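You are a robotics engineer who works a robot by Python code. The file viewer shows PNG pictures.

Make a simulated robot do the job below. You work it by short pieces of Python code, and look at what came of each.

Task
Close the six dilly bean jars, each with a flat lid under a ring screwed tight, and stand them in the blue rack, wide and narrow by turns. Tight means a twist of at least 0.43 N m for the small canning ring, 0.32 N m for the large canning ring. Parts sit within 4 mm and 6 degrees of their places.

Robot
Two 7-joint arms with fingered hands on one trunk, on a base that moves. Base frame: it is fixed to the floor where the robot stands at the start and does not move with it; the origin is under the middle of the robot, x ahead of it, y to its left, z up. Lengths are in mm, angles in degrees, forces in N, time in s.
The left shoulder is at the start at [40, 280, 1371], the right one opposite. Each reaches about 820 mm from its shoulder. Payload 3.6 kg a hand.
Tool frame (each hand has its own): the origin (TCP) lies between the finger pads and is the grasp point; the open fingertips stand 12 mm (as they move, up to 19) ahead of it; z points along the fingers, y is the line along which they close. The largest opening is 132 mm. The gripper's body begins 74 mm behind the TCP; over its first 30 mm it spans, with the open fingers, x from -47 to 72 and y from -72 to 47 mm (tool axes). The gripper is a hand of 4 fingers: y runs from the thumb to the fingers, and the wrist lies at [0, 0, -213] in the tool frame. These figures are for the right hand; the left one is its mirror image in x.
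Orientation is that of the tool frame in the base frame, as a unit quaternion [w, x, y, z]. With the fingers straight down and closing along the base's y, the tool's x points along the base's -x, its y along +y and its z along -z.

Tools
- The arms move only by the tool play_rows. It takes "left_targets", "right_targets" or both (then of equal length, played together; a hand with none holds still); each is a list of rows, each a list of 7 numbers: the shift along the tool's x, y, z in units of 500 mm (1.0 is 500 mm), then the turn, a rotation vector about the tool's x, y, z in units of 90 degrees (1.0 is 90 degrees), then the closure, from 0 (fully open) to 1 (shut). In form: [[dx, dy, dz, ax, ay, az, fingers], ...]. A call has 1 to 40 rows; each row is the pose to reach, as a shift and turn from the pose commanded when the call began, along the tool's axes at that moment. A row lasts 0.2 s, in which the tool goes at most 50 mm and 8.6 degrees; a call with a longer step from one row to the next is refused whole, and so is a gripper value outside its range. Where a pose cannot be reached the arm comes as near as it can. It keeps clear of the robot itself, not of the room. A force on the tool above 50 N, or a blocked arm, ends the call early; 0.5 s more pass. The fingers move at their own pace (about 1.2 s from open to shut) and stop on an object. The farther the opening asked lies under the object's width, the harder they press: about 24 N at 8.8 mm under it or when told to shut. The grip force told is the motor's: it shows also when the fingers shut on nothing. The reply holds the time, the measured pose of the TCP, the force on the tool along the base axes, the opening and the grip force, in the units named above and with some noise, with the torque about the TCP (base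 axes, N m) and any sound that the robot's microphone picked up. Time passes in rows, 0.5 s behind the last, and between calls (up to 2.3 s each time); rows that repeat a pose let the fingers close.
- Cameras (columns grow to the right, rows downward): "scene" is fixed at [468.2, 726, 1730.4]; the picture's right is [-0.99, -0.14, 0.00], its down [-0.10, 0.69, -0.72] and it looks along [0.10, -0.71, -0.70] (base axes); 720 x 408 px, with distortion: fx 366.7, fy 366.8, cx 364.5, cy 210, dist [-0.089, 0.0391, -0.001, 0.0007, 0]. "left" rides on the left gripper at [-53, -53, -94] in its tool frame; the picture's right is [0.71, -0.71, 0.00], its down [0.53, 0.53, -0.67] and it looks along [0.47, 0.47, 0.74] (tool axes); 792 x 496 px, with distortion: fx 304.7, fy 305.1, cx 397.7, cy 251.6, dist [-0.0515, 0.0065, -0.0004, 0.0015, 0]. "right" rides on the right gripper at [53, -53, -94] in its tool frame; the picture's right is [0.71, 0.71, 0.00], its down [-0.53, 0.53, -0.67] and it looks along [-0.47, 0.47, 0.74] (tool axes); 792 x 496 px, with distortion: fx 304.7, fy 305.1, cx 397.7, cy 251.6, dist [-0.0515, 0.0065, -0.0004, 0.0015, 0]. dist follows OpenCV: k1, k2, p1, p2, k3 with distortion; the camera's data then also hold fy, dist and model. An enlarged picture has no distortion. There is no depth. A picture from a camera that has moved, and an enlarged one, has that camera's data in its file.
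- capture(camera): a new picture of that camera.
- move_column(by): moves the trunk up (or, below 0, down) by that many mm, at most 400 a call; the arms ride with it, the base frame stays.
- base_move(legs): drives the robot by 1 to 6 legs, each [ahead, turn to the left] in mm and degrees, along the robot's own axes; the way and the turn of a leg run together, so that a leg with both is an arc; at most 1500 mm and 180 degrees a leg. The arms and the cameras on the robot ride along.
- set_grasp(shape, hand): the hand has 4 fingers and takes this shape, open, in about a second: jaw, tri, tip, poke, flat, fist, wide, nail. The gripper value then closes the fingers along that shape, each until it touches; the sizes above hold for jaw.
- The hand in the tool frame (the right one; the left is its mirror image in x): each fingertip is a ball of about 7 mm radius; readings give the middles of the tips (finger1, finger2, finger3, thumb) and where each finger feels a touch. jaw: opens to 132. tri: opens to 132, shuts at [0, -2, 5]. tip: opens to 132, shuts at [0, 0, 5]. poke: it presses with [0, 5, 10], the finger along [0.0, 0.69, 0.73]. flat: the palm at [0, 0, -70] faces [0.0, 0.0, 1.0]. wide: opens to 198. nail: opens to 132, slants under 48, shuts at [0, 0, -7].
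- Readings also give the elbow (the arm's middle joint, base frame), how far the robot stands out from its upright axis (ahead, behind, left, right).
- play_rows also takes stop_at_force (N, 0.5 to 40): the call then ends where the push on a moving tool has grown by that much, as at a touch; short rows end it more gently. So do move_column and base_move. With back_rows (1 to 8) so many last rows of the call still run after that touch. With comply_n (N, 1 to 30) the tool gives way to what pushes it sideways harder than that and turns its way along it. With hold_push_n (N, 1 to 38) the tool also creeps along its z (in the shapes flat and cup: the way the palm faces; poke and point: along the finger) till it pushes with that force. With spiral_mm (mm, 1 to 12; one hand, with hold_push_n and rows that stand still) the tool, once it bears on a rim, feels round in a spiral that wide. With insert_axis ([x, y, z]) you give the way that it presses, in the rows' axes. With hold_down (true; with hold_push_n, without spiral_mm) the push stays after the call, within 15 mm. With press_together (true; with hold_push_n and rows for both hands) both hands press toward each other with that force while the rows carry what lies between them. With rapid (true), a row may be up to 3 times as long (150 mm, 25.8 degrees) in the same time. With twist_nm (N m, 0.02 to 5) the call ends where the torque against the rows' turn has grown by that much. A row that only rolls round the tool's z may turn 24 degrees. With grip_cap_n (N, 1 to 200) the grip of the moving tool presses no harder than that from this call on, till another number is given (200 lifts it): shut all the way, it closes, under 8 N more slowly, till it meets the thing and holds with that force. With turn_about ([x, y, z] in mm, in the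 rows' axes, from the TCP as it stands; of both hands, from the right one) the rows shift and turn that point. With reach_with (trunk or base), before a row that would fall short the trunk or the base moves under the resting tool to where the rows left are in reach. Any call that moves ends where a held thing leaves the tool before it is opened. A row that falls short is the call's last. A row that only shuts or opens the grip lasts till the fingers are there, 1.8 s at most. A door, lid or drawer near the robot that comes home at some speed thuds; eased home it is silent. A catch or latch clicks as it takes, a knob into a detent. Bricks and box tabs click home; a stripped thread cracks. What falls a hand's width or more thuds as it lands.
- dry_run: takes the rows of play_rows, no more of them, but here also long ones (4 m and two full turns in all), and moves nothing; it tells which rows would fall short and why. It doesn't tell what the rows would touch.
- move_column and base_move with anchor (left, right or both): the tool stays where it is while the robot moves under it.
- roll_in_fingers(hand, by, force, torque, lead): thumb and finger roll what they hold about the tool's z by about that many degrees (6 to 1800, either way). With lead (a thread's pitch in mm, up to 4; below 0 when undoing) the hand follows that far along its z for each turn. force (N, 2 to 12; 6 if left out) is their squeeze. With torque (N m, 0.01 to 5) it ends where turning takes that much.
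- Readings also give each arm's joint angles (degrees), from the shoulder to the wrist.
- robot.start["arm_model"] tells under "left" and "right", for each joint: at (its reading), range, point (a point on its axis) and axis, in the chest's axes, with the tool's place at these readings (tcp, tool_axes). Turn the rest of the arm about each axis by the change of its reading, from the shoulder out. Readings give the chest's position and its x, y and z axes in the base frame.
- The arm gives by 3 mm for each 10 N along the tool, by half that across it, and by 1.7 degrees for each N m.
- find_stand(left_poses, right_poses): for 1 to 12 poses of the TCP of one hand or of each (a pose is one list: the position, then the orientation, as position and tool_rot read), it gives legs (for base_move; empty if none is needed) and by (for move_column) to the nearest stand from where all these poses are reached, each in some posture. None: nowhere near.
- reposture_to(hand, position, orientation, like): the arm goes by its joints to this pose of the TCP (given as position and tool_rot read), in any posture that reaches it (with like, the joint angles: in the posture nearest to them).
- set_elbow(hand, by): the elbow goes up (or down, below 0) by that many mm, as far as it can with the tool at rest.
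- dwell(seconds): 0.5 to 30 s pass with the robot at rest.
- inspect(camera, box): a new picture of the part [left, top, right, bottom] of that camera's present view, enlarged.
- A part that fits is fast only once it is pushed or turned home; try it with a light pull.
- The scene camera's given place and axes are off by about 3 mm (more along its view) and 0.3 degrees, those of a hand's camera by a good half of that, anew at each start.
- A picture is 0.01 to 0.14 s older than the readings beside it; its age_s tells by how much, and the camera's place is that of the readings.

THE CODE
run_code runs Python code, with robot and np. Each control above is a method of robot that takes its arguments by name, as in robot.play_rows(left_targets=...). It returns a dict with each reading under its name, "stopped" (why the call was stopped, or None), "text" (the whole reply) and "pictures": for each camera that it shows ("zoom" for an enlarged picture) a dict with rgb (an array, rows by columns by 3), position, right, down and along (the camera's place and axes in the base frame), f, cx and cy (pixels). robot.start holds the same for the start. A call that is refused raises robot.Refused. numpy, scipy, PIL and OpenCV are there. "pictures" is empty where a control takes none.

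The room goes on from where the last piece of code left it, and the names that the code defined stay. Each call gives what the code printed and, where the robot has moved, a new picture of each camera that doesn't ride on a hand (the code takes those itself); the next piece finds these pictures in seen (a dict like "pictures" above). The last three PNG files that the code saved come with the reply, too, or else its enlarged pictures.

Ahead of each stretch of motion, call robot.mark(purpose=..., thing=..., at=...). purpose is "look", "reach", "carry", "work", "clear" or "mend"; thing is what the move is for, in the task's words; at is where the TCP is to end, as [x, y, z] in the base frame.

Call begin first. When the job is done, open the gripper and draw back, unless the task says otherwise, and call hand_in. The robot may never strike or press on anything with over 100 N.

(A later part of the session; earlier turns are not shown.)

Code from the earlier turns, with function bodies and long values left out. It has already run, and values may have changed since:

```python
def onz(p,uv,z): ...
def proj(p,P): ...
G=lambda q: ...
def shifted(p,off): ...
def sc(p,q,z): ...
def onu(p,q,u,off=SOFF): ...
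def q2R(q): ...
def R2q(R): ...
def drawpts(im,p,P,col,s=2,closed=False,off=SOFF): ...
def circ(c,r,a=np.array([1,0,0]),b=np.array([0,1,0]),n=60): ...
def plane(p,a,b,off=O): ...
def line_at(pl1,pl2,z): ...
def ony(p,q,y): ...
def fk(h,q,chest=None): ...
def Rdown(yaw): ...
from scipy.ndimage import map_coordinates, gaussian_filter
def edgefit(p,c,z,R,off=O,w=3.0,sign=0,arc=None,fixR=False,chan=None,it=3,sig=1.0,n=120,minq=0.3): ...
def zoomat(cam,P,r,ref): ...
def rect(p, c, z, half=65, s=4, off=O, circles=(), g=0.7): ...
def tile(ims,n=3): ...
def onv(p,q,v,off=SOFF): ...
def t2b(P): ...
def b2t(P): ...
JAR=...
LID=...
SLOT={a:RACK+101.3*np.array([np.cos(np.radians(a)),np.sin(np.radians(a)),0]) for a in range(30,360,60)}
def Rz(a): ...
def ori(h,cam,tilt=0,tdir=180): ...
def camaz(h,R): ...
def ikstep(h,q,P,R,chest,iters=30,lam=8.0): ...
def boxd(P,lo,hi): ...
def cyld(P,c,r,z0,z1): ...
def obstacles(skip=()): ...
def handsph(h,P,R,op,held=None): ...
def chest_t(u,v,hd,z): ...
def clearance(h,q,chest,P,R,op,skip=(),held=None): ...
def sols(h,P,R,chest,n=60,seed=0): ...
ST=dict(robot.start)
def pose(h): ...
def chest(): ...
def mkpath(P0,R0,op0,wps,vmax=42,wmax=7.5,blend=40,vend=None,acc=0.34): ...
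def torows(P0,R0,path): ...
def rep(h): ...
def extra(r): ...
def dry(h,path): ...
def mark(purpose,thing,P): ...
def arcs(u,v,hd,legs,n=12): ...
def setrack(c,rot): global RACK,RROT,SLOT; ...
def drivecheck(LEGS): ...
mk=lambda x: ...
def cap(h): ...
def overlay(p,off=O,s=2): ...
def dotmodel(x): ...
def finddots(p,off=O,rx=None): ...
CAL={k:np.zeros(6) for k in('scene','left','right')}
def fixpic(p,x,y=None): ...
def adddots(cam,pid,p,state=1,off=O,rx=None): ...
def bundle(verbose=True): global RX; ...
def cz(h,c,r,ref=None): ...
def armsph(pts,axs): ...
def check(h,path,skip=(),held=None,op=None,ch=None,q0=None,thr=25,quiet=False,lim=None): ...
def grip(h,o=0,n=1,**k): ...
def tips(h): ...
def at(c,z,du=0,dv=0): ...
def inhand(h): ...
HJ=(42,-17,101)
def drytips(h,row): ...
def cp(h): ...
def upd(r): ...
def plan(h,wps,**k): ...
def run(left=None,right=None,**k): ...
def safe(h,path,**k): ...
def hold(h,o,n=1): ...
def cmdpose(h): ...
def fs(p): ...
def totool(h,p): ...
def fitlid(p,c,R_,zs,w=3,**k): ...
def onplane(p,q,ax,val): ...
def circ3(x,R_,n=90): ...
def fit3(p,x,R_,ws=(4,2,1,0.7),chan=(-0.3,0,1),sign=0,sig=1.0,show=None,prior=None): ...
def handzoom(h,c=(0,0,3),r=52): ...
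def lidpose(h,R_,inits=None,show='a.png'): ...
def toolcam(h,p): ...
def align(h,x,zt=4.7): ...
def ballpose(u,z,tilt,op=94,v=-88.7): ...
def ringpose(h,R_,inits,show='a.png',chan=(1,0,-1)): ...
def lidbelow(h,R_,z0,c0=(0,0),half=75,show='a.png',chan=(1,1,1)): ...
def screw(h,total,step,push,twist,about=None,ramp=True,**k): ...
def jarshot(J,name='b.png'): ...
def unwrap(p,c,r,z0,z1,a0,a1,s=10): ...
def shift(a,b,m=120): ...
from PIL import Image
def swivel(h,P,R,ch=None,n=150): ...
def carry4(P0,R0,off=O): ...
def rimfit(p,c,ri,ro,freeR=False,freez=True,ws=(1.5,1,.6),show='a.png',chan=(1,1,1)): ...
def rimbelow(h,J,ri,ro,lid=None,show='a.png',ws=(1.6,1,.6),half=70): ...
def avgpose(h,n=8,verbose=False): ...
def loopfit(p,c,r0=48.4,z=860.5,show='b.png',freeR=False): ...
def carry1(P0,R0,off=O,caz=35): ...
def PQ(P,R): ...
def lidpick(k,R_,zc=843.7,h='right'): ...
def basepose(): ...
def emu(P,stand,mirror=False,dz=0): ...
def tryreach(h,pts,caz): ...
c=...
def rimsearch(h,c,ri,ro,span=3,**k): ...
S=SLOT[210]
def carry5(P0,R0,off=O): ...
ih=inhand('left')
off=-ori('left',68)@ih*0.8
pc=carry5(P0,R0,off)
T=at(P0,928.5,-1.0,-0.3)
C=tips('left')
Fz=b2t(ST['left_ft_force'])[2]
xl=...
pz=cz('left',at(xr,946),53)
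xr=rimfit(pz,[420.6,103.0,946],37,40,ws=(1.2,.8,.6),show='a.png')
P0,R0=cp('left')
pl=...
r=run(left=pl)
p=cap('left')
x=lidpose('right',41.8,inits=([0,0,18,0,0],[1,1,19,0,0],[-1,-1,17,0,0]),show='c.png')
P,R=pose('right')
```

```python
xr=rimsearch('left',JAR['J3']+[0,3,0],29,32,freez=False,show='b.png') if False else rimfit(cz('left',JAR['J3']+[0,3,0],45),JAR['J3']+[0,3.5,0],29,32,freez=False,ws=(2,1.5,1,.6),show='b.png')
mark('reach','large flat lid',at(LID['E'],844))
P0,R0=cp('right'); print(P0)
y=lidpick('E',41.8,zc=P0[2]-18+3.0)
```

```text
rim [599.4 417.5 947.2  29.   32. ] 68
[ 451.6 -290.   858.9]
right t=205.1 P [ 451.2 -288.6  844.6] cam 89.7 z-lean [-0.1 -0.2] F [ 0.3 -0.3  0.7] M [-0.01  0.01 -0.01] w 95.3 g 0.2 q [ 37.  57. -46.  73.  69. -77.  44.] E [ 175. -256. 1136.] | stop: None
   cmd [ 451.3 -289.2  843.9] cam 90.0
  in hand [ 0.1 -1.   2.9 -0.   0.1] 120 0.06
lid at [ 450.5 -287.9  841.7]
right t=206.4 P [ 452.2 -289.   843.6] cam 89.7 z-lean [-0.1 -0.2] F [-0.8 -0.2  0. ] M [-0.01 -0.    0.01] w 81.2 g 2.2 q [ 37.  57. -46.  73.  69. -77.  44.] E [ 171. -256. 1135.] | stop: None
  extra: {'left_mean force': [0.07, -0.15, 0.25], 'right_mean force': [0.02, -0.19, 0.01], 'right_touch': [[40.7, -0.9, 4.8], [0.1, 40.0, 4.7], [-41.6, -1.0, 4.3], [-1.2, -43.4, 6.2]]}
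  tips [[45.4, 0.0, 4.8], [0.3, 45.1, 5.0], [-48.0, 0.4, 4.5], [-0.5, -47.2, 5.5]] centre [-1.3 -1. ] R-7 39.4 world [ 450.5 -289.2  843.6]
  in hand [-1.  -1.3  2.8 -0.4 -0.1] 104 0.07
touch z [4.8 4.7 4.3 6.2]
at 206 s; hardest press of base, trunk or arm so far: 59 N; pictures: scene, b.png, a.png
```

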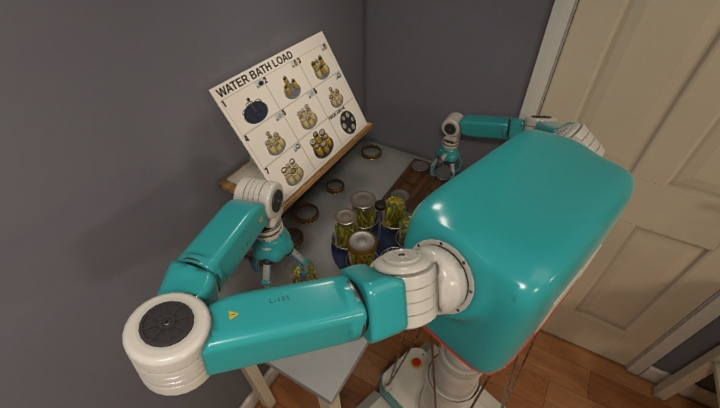

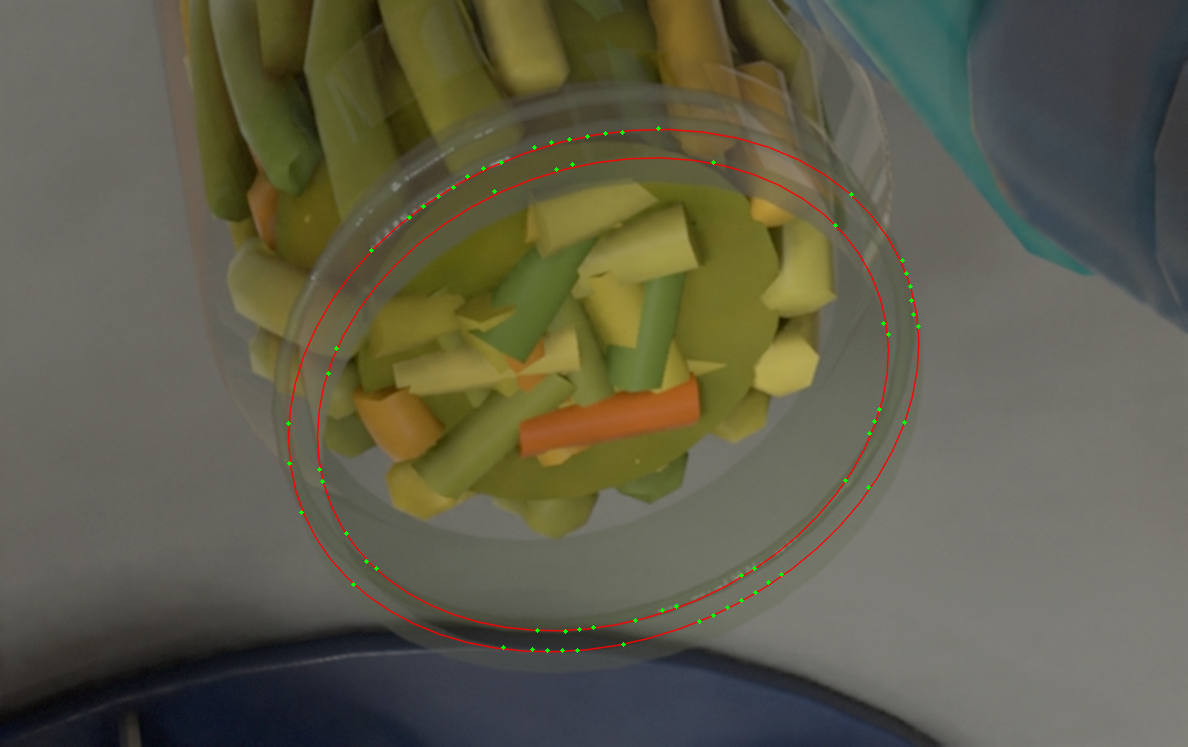

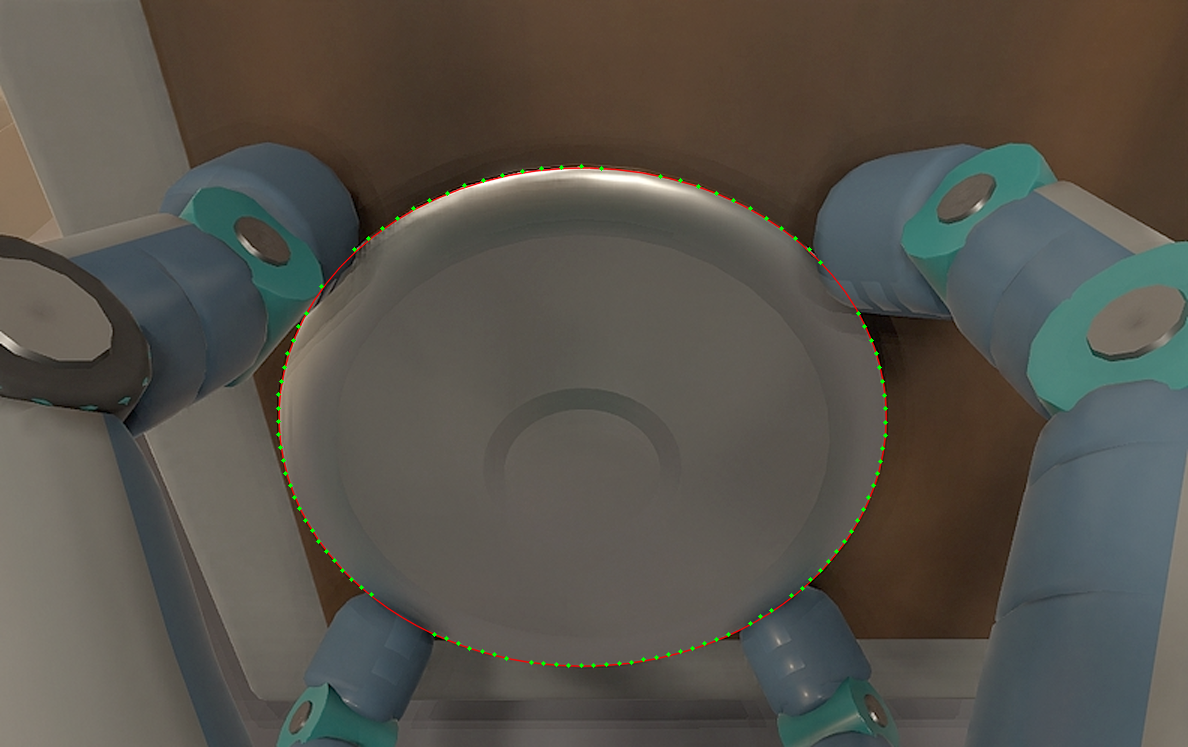

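```python
xr=rimfit(cz('left',JAR['J3'],45),JAR['J3']+[.5,-.3,0],29,32,freez=False,ws=(1.3,1,.6),show='c.png')
LID.pop('E'); IH=np.array([-1.0,-1.3,0]); J=JAR['J5']; P0,R0=cp('right'); Rf=ori('right',70)
pr=plan('right',[(at(P0,866),R0,0,12),(np.array([440,-190,905.]),ori('right',86),0,30),(np.array([416,-40,978.]),ori('right',76),0,50),(at(J,971)-Rf@IH,Rf,0)],vmax=34,acc=0.16)
safe('right',pr,held=(42,2,6),op=83,lim={'rightwall':22,'table':5},thr=40)
mark('carry','large flat lid',at(J,950))
r=run(right=pr)
x=lidpose('right',41.8,show='b.png'); c=rimbelow('right',J,37,40,lid=(x[:3],41.8)); print(Rf@(c-x[:3]))
```

```text
rim [599.1 414.3 947.2  29.   32. ] 111
 plan right 18 rows; q [  50.   28.  -55.  120.   62. -110.  134.] elbow [ 298. -145. 1097.] {'rightwall': (29, 'wrist', 0), 'table': (18, 'finger', 0), 'knob': (20, 'finger', 17), 'J1': (7, 'finger', 13), 'J5': (10, 'finger', 17), 'lidF': (29, 'held', 0)} BAD [('J1', 'finger', 7, 13)]
Traceback (most recent call last):
  File "code140", line 5, in <module>
    safe('right',pr,held=(42,2,6),op=83,lim={'rightwall':22,'table':5},thr=40)
    ~~~~^^^^^^^^^^^^^^^^^^^^^^^^^^^^^^^^^^^^^^^^^^^^^^^^^^^^^^^^^^^^^^^^^^^^^^
  File "code33", line 28, in safe
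    if check.bad: raise RuntimeError('clearance')
                  ^^^^^^^^^^^^^^^^^^^^^^^^^^^^^^^
RuntimeError: clearance
at 206 s; hardest press of base, trunk or arm so far: 59 N; pictures: scene, c.png
```

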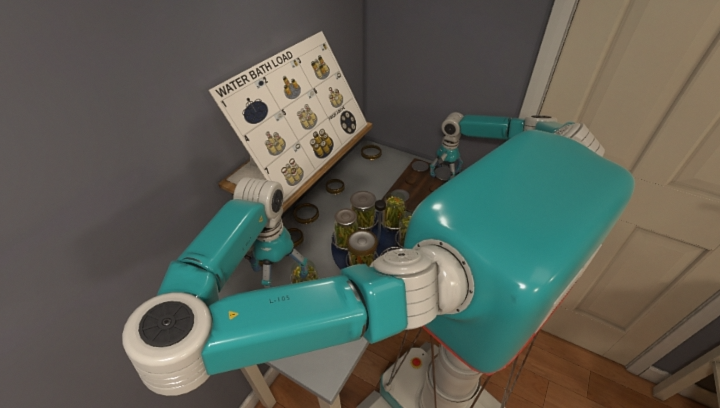

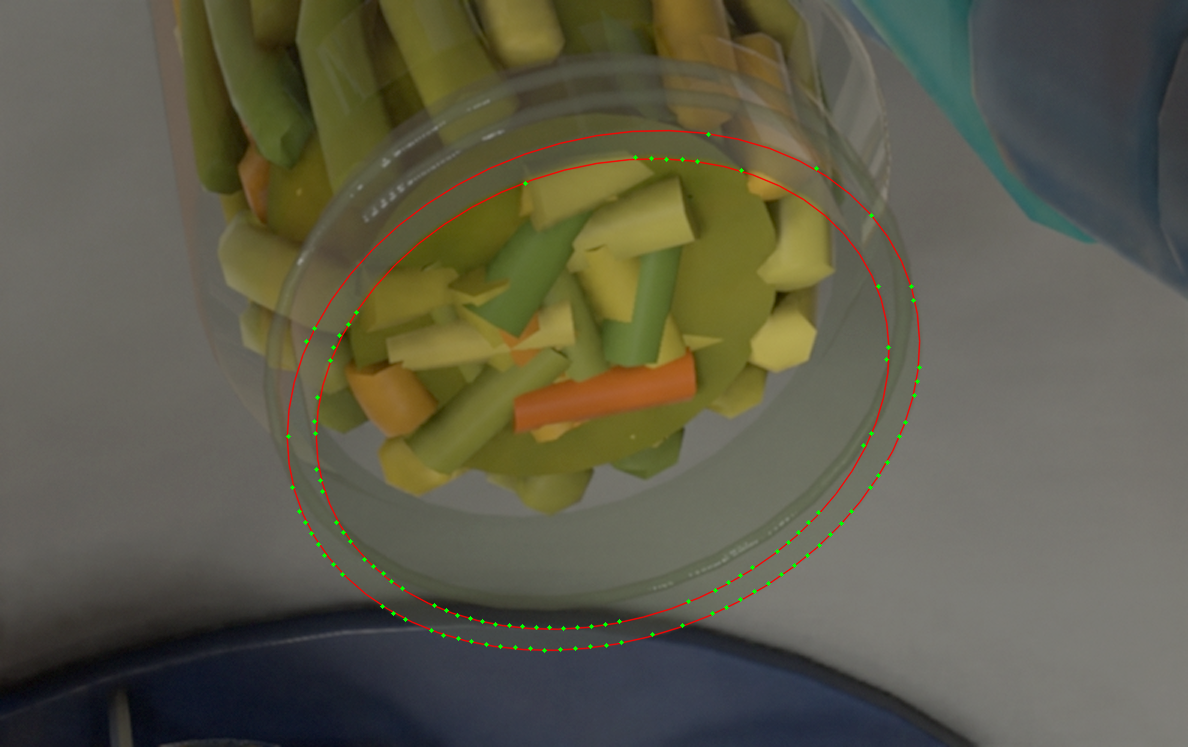

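```python
JAR['J3']=np.array([599.,414.5,947.2])
pr=plan('right',[(at(P0,866),R0,0,12),(np.array([436,-190,908.]),ori('right',86),0,30),(np.array([408,-40,986.]),ori('right',76),0,50),(at(J,972)-Rf@IH,Rf,0)],vmax=34,acc=0.16)
safe('right',pr,held=(42,2,6),op=83,lim={'rightwall':22,'table':5},thr=30)
mark('carry','large flat lid',at(J,950))
r=run(right=pr)
x=lidpose('right',41.8,show='b.png'); c=rimbelow('right',J,37,40,lid=(x[:3],41.8)); print(Rf@(c-x[:3]))
```

```text
plan right 18 rows; q [  51.   28.  -55.  120.   63. -110.  134.] elbow [ 299. -146. 1099.] {'rightwall': (29, 'wrist', 0), 'table': (18, 'finger', 0), 'knob': (20, 'finger', 17), 'J1': (12, 'finger', 13), 'J5': (11, 'finger', 17), 'lidF': (29, 'held', 0)} ok []
right t=210.4 P [422.8 101.6 971.7] cam 70.1 z-lean [0.2 0.2] F [ 0.1 -0.9 -0.7] M [-0.02  0.01 -0.02] w 80.8 g 1.8 q [ 61.  34. -66. 120.  70. -98. 139.] E [ 321. -166. 1152.] | stop: None
   cmd [422.2 102.2 971.9] cam 70.0
  extra: {'right_touch': [[41.0, -0.7, 4.5], [0.0, 39.9, 5.5], [-41.7, -1.4, 5.4], [-1.1, -43.0, 5.0]]}
  in hand [-0.8 -1.3  3.  -0.4 -0.1] 89 0.08
  rim in hand [-0.7 -1.5 25.5] 32 world [421.6 102.8 946.2]
[ -0.    0.2 -22.5]
at 210 s; hardest press of base, trunk or arm so far: 59 N; pictures: scene, b.png, a.png
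```

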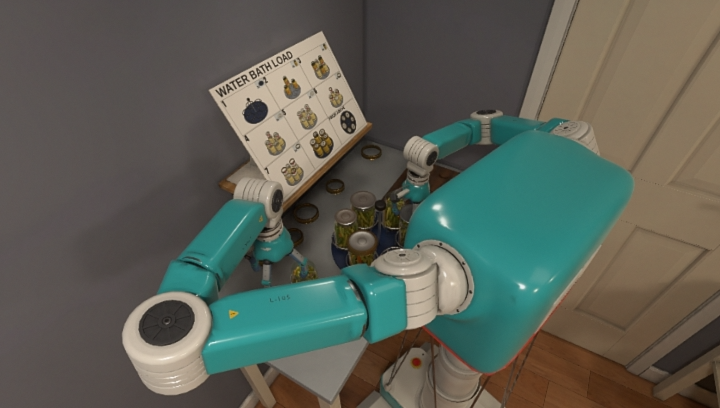

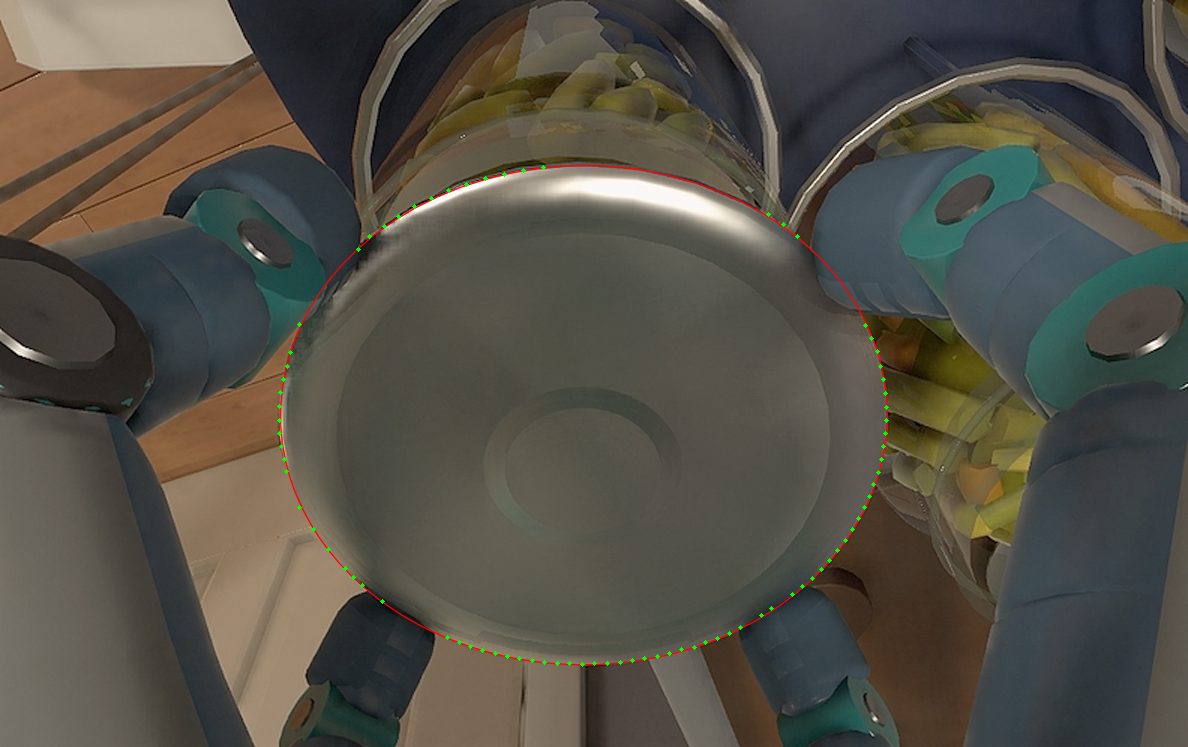

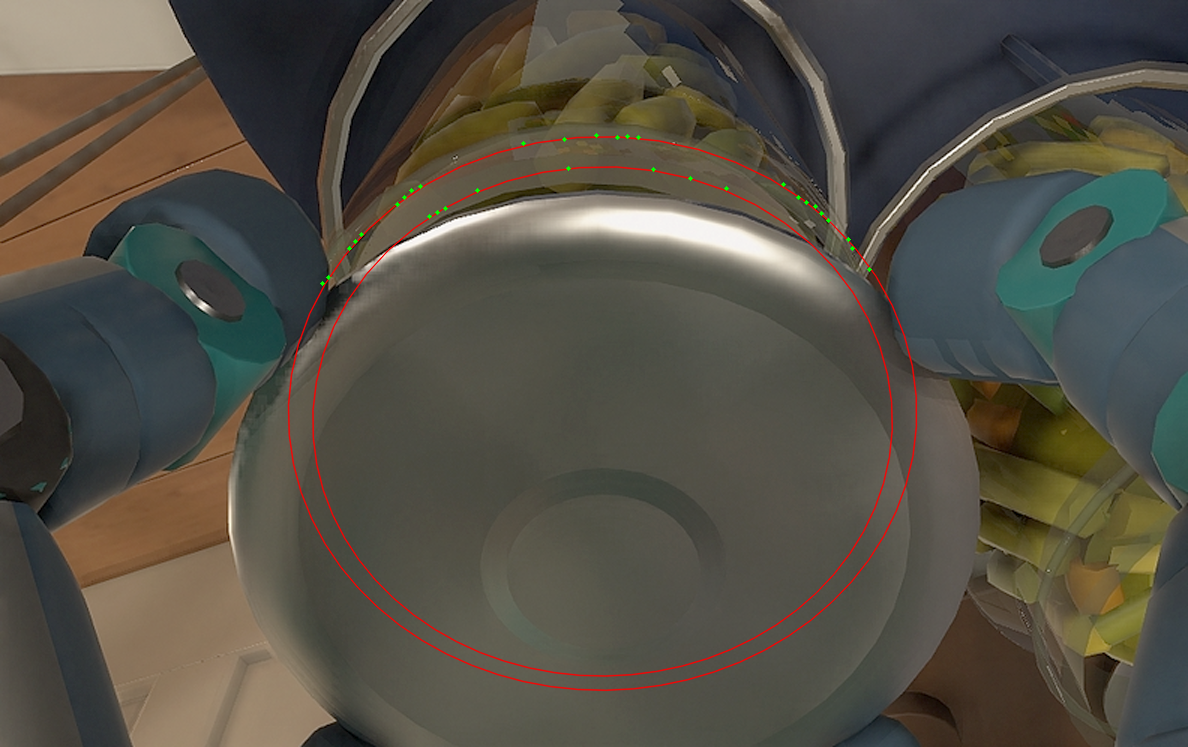

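```python
import io,contextlib
def rimbelow2(h,J,ri,ro,lid,show='a.png',half=50):
    P,R=pose(h); c0=R.T@(J-P); hz=handzoom(h,tuple(c0),ro+12); g=gaussian_filter(hz['rgb'].astype(float).sum(2),1.2)
    a0=-45 if h=='right' else -135; n=60; t=np.radians(np.linspace(a0-half,a0+half,n)); d=np.c_[np.cos(t),np.sin(t),0*t]
    def val(c,r_):
        q=proj(hz,c+d*r_); m=np.linalg.norm(onz(hz,q,lid[0][2]+1)[:,:2]-lid[0][:2],axis=1)>lid[1]+0.6
        return map_coordinates(g,[q[:,1],q[:,0]],order=1,mode='nearest'),m
    def score(c):
        s=0
        for r_,sg in ((ri,1),(ro,-1)):
            a,m=val(c,r_-.25); b,_=val(c,r_+.25); e=(b-a)*(sg if r_==ri else 1)
            s+=(np.clip(e,-12,12)*m).sum() if r_==ri else (np.clip(np.abs(e),0,8)*m).sum()*.7
        return s
    best=max(((score(c0+[a,b,0]),a,b) for a in np.arange(-4.5,4.6,.25) for b in np.arange(-4.5,4.6,.25)))
    c=c0+[best[1],best[2],0]; print('  coarse',c,round(best[0]))
    return rimbelow(h,P+R@c,ri,ro,lid=lid,show=show,ws=(.7,.5),half=half)
c=rimbelow2('right',J,37,40,(x[:3],41.8)); print(Rf@(c-x[:3]))
pz=cz('right',at(SLOT[210],860.5),62); xl=loopfit(pz,SLOT[210],r0=48.2,show='b.png')
```

```text
coarse [ 0.7 -4.6 25.5] 478
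  rim in hand [ 0.8 -4.5 25.5] 61 world [421.7 106.1 946.2]
[  0.    3.6 -22.5]
  loop [419.8 103.9  48.2] 57
at 210 s; hardest press of base, trunk or arm so far: 59 N; pictures: a.png, b.png
```

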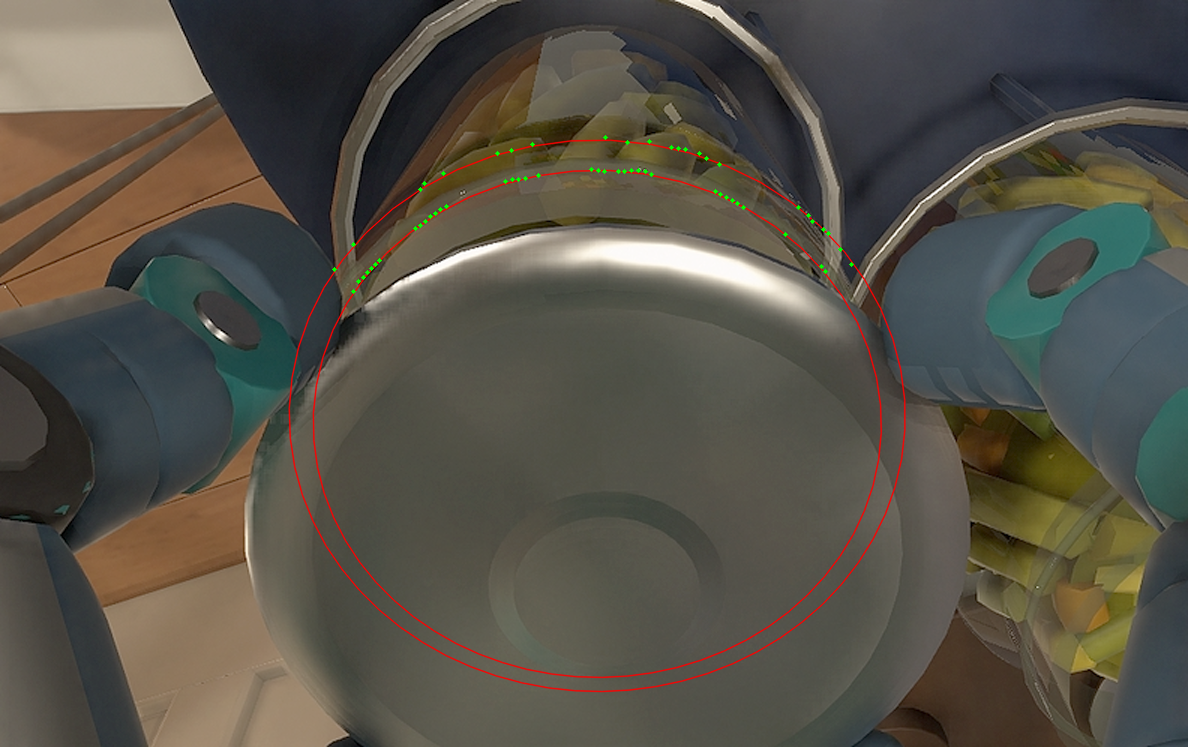

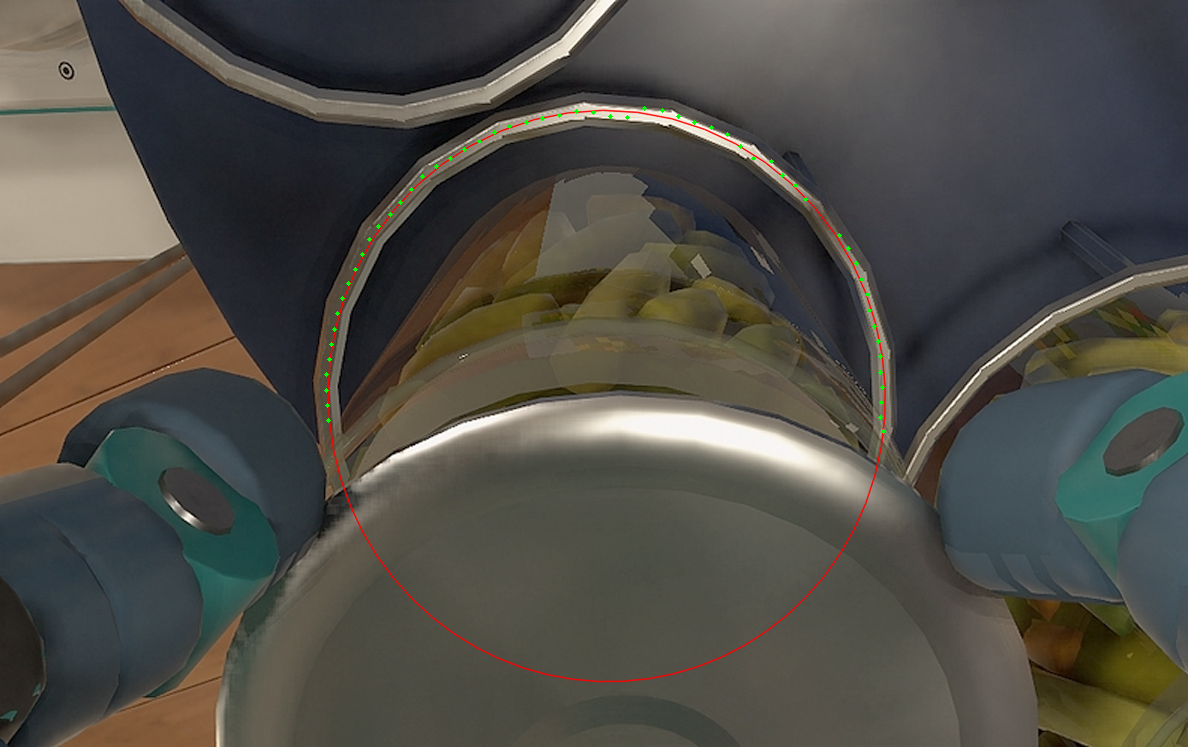

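```python
P,R=pose('right')
c=rimbelow('right',P+R@np.array([-2.5,-0.6,25.5]),37,40,lid=(x[:3],41.8),ws=(.9,.6,.5),half=45); print(Rf@(c-x[:3]))
```

```text
rim in hand [-2.4 -1.1 25.5] 71 world [420.2 101.7 946.2]
[ -1.5  -0.8 -22.5]
at 210 s; hardest press of base, trunk or arm so far: 59 N; pictures: a.png
```

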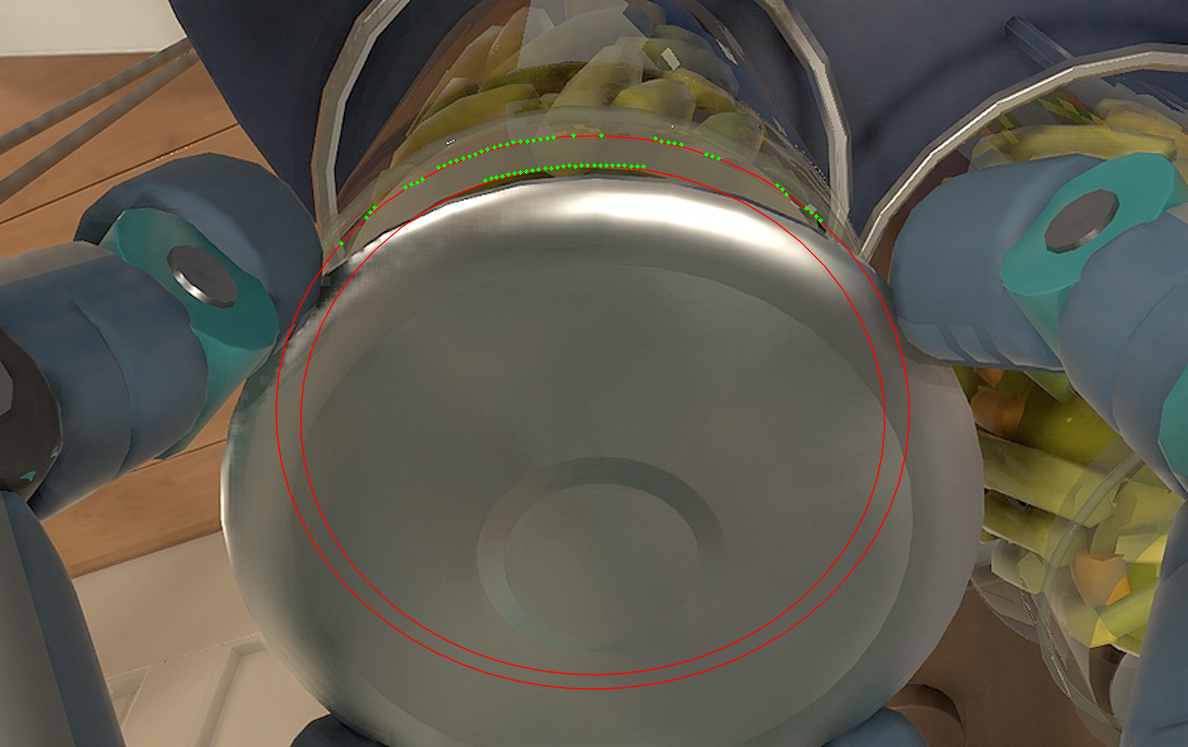

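```python
P0,R0=cp('right'); T=at(P0,949.0,-1.1,-0.8)
r=run(right=plan('right',[(at(T,960),R0,0,3),(T,R0,0)],vmax=7,acc=0.25))
x=lidpose('right',41.8,show='b.png'); P,R=pose('right'); W=P+R@x[:3]; print(W)
if W[2]<948.6:
    P0,R0=cp('right'); mark('clear','large flat lid',at(P0,980)); r=run(right=[(P0,R0,96)])
    x=lidpose('right',41.8,show='b.png'); P,R=pose('right'); print(P+R@x[:3])
    pz=cz('right',at(SLOT[210],860.5),62); xl=loopfit(pz,SLOT[210],r0=48.2,show='a.png')
```

```text
right t=212.3 P [420.4 101.1 949.4] cam 70.3 z-lean [0.1 0.3] F [-0.7 -0.3  1.8] M [-0.03  0.01  0.01] w 80.4 g 2.4 q [ 59.  34. -68. 119.  67. -96. 138.] E [ 311. -168. 1141.] | stop: None
   cmd [421.2 101.4 948.9] cam 70.0
  extra: {'right_touch': [[40.8, -0.1, 5.1], [0.2, 39.9, 5.0], [-42.3, 0.5, 4.8], [-1.0, -42.9, 5.8]]}
  in hand [-0.9 -1.3  1.9 -0.2 -0.3] 85 0.09
[419.  101.9 947.5]
right t=213.6 P [420.8 101.5 949.3] cam 70.1 z-lean [0.3 0.2] F [ 0.7  0.3 -0.2] M [0.01 0.   0.03] w 94.8 g 0.2 q [ 59.  34. -68. 119.  67. -96. 138.] E [ 311. -168. 1141.] | stop: None
   cmd [421.2 101.4 948.9] cam 70.0
  extra: {'left_mean force': [0.07, 0.06, -0.4], 'right_mean force': [-0.13, 0.18, 0.56]}
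  in hand [-1.5 -1.   1.6 -0.2 -0.3] 99 0.08
[419.  101.8 947.7]
  loop [419.7 103.3  48.2] 56
at 214 s; hardest press of base, trunk or arm so far: 59 N; pictures: scene, b.png, a.png
```

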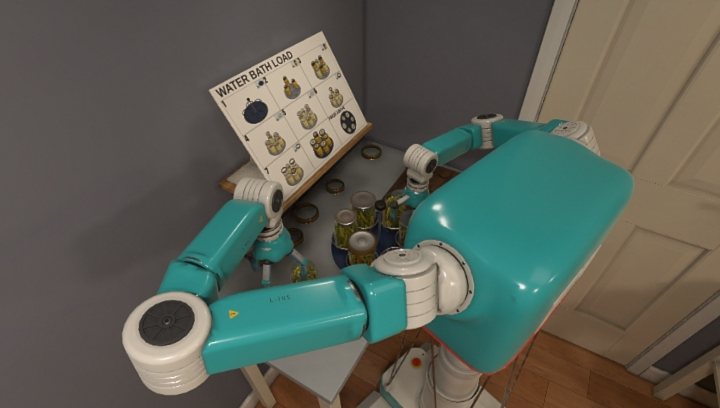

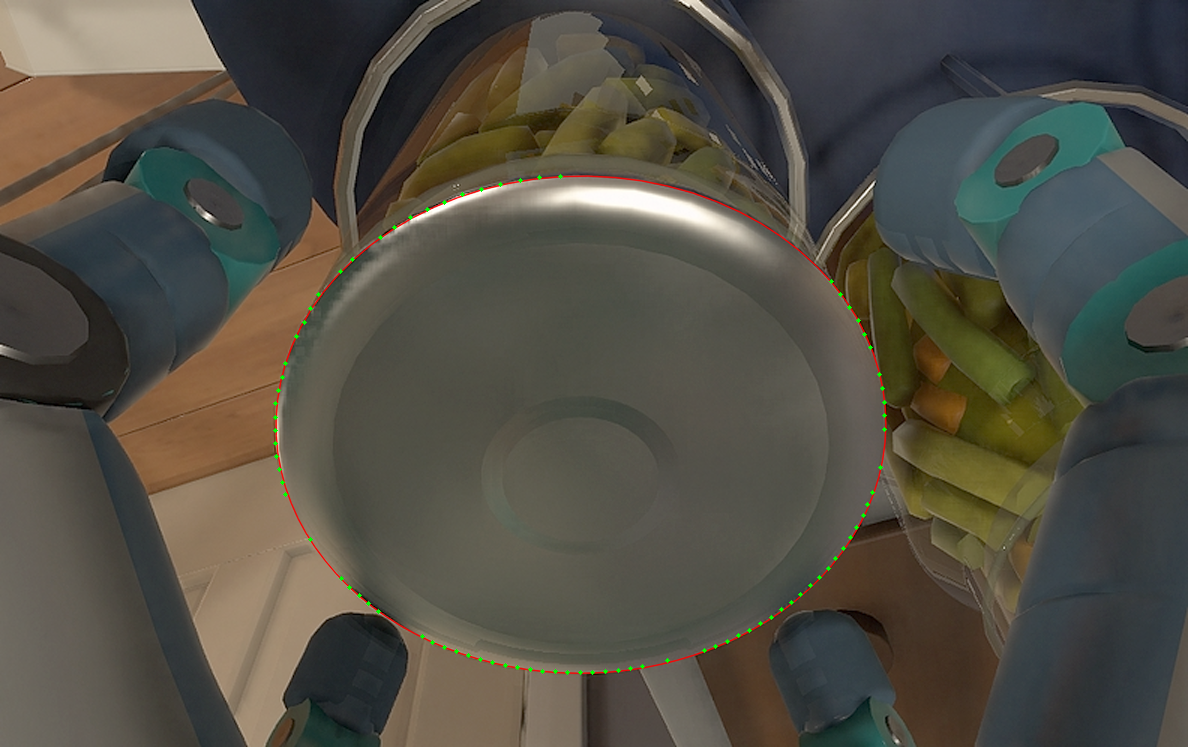

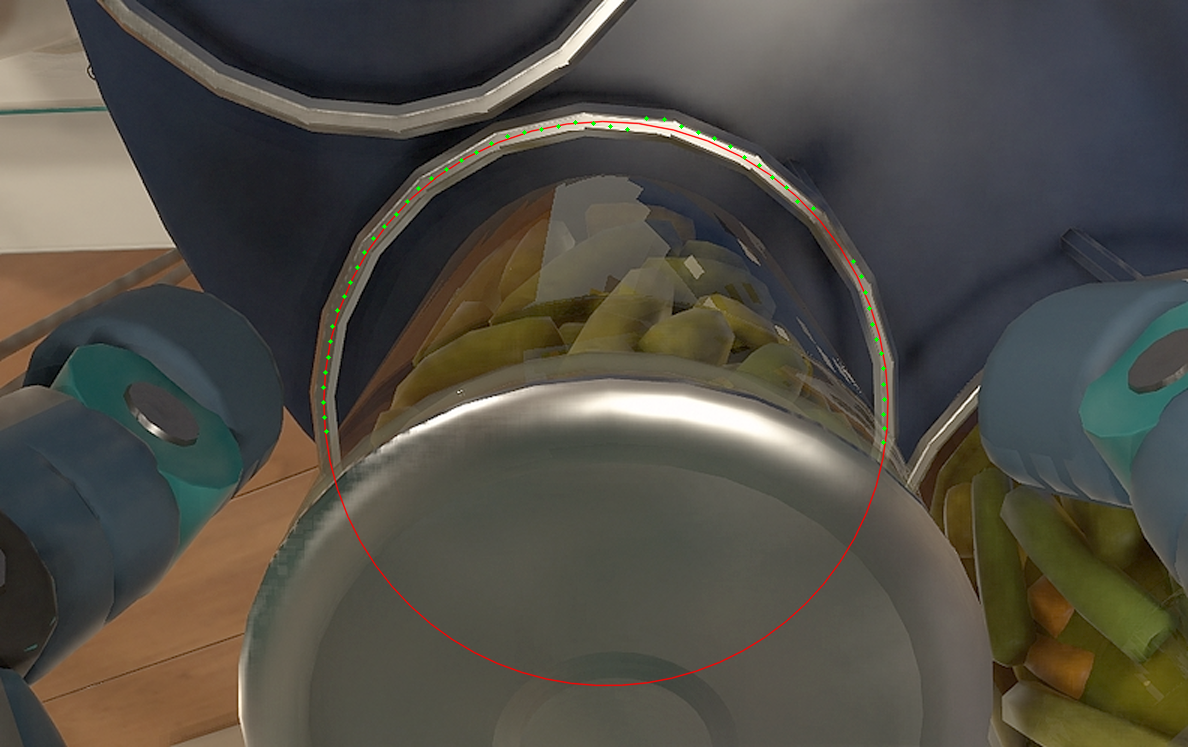

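```python
JAR['J5']=np.array([420.4,102.5,947.5]); LIDOFF={'J5':np.array([-1.4,-0.6])}
P0,R0=cp('right')
pr=plan('right',[(at(P0,985),R0,96,12),(np.array([440,-20,988.]),ori('right',95),86,40),(np.array([520,-92,950.]),ori('right',130),80,40),(at(LID['B'],890),ori('right',140),78,15),(at(LID['B'],858),ori('right',140),78)])
safe('right',pr,skip=('J5',),thr=40,lim={'lidB':3})
mark('reach','small flat lid',at(LID['B'],844))
r=run(right=pr)
x=lidpose('right',33.5,inits=([0,0,17,0,0],[1,1,18,0,0],[-1,-1,16,0,0])); P,R=pose('right'); print(P+R@x[:3])
```

```text
plan right 14 rows; q [ 58.  41. -70.  77.  72. -75.  24.] elbow [ 291. -197. 1152.] {'table': (25, 'finger', 13), 'knob': (17, 'finger', 0), 'rack': (31, 'finger', 13), 'J1': (13, 'finger', 6), 'lidB': (10, 'finger', 13)} ok []
right t=216.8 P [544.9 -87.  857.5] cam 140.0 z-lean [ 0.  -0.2] F [0.2 0.5 0.5] M [ 0.02 -0.02  0.01] w 78.1 g 0.0 q [ 58.  41. -70.  78.  72. -76.  24.] E [ 290. -200. 1153.] | stop: None
   cmd [545.4 -85.9 858. ] cam 140.0
  in hand [-0.2  0.6 16.8 -0.1  0. ] 120 0.04
[545.5 -87.2 840.7]
at 217 s; hardest press of base, trunk or arm so far: 59 N; pictures: scene, a.png
```

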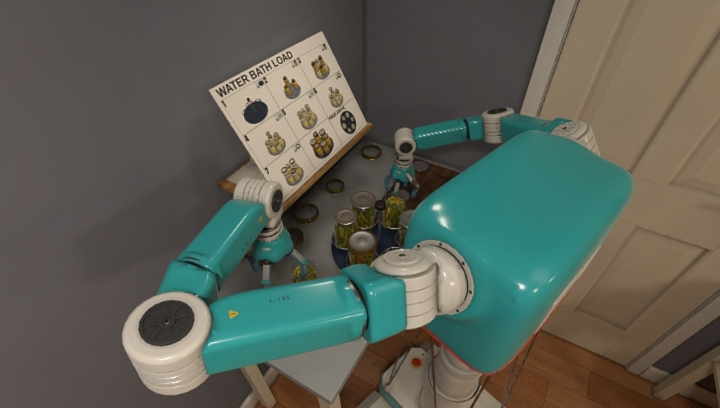

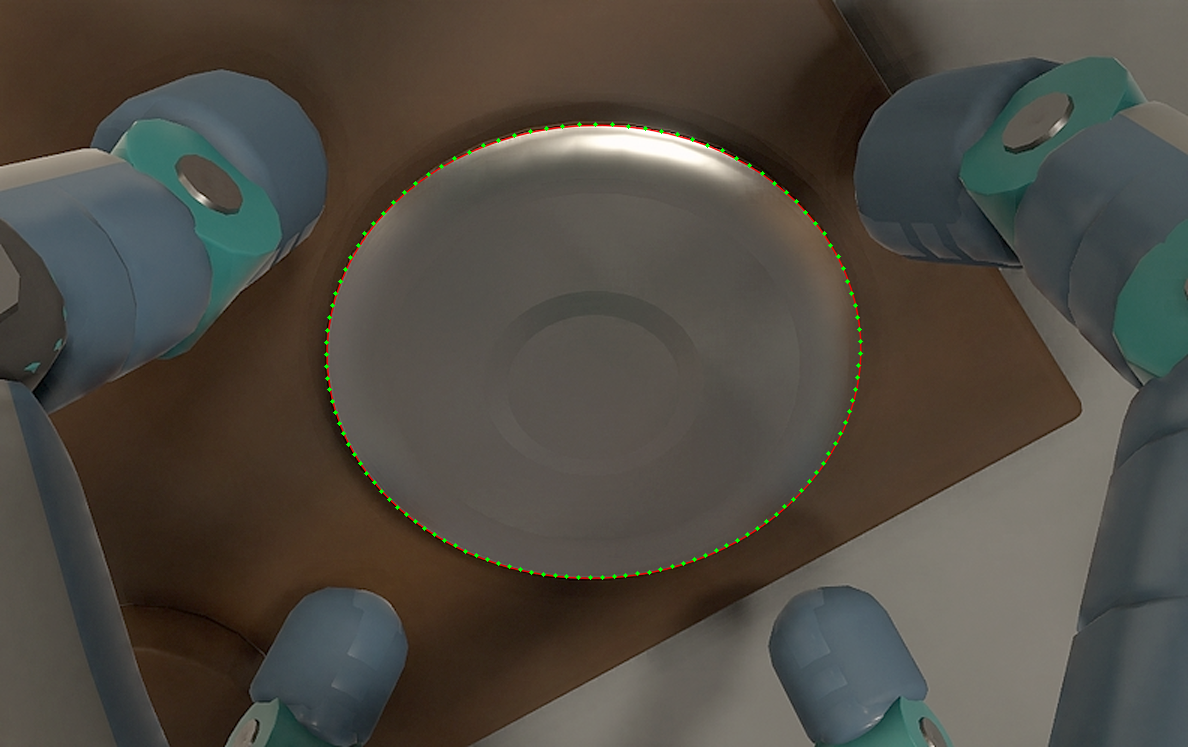

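```python
y=lidpick('B',33.5,zc=843.7)
```

```text
right t=218.0 P [545.1 -87.1 844.6] cam 140.0 z-lean [ 0.  -0.2] F [-1.2  0.3  0. ] M [-0.    0.01 -0.04] w 78.1 g 0.1 q [ 57.  40. -70.  76.  71. -74.  24.] E [ 289. -195. 1147.] | stop: None
   cmd [545.7 -86.4 843.9] cam 140.0
  in hand [ 0.2  1.   2.4 -0.2  0. ] 120 0.04
lid at [546.1 -86.9 842.2]
right t=219.3 P [545.5 -87.  844.9] cam 140.0 z-lean [ 0.  -0.2] F [-1.  -0.5  0.7] M [-0.02  0.02 -0.02] w 63.3 g 1.7 q [ 57.  40. -70.  76.  71. -74.  24.] E [ 289. -195. 1147.] | stop: None
  extra: {'left_mean force': [0.03, 0.09, 0.09], 'right_mean force': [-0.01, -0.02, 0.07], 'right_touch': [[33.3, 0.1, 4.7], [0.1, 32.6, 4.8], [-33.5, 1.1, 5.0], [0.1, -32.9, 5.5]]}
  tips [[38.1, -0.7, 4.9], [-0.3, 38.6, 4.6], [-38.0, -0.2, 5.4], [-0.4, -38.4, 4.6]] centre [0.1 0.1] R-7 31.3 world [545.6 -86.9 844.9]
  in hand [-0.2 -0.1  2.4 -0.  -0.2] 99 0.07
touch z [4.7 4.8 5.  5.5]
at 219 s; hardest press of base, trunk or arm so far: 59 N; pictures: scene, a.png
```

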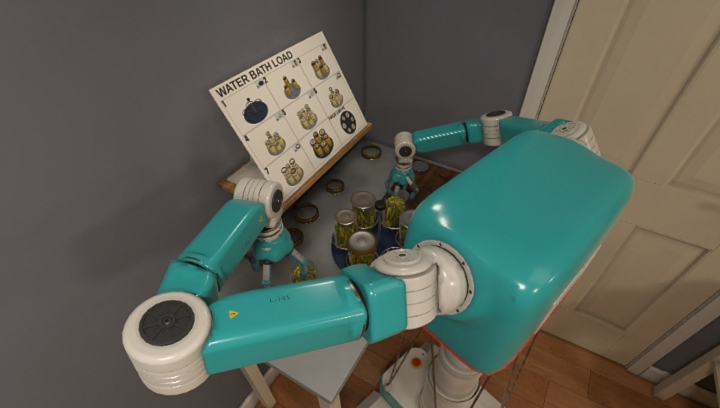

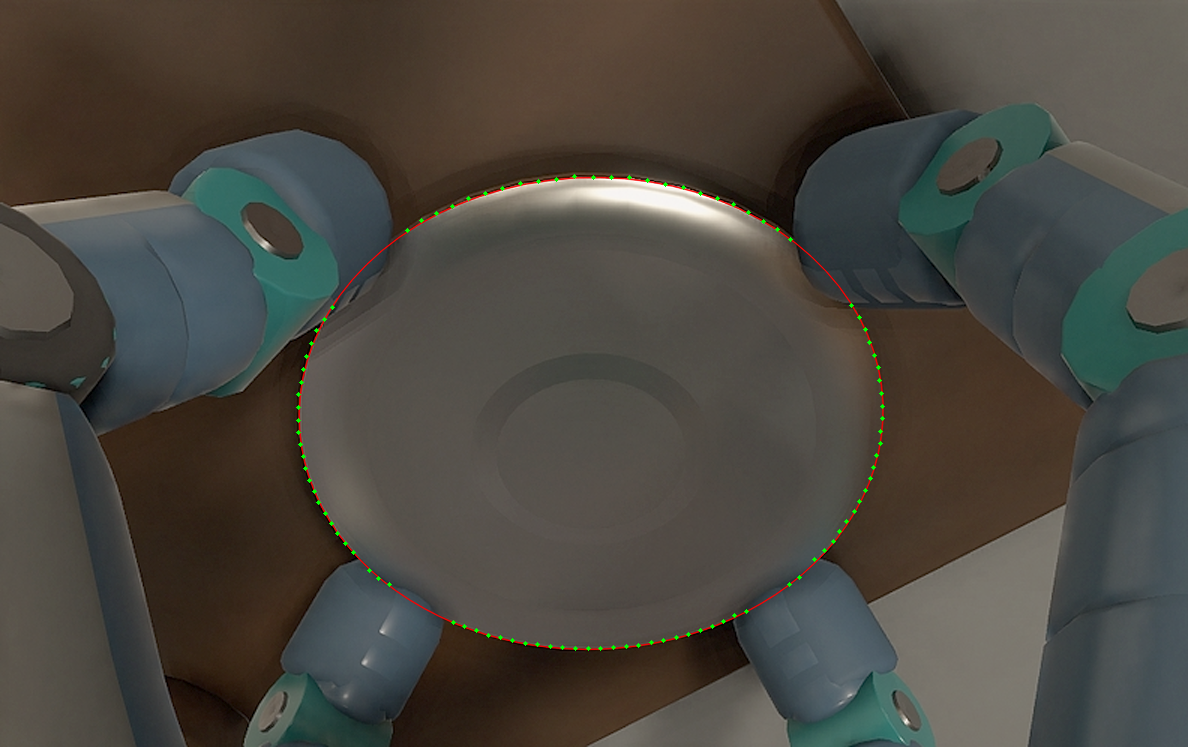

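```python
LID.pop('B'); IH=np.array([-0.1,-0.1,0]); J=JAR['J1']; P0,R0=cp('right'); Rf=ori('right',134)
pr=plan('right',[(at(P0,870),R0,0,12),(np.array([540,-78,985.]),R0,0,45),(at(J,994),Rf,0,20),(at(J,978)-Rf@IH,Rf,0)],vmax=32,acc=0.16)
safe('right',pr,held=(34,2,6),op=67,lim={'table':5},thr=30)
mark('carry','small flat lid',at(J,957))
r=run(right=pr)
x=lidpose('right',33.5,show='b.png'); c=rimbelow('right',J,29,32,lid=(x[:3],33.5),ws=(1.4,.8,.5),half=50); print(Rf@(c-x[:3]))
```

```text
plan right 14 rows; q [ 68.  37. -67. 102.  76. -91.  58.] elbow [ 328. -177. 1192.] {'table': (17, 'finger', 0), 'knob': (27, 'finger', 13), 'J1': (9, 'finger', 13), 'J5': (26, 'finger', 13), 'J6': (26, 'finger', 13)} ok []
right t=222.4 P [507.5  50.  976.8] cam 134.0 z-lean [0.  0.4] F [-0.4  0.6 -0.2] M [-0.01  0.04  0.01] w 62.5 g 2.3 q [ 67.  38. -67. 102.  76. -91.  58.] E [ 326. -178. 1188.] | stop: None
   cmd [507.3  50.4 977.9] cam 134.0
  extra: {'right_touch': [[32.5, 0.2, 5.1], [-0.4, 32.7, 5.2], [-32.6, -0.1, 4.8], [1.0, -33.7, 4.7]]}
  in hand [-0.3 -0.1  2.6 -0.3 -0. ] 98 0.08
  rim in hand [-0.8 -1.4 23.1] 135 world [506.1  49.4 953.7]
[ -1.3  -0.5 -20.5]
at 222 s; hardest press of base, trunk or arm so far: 59 N; pictures: scene, b.png, a.png
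```

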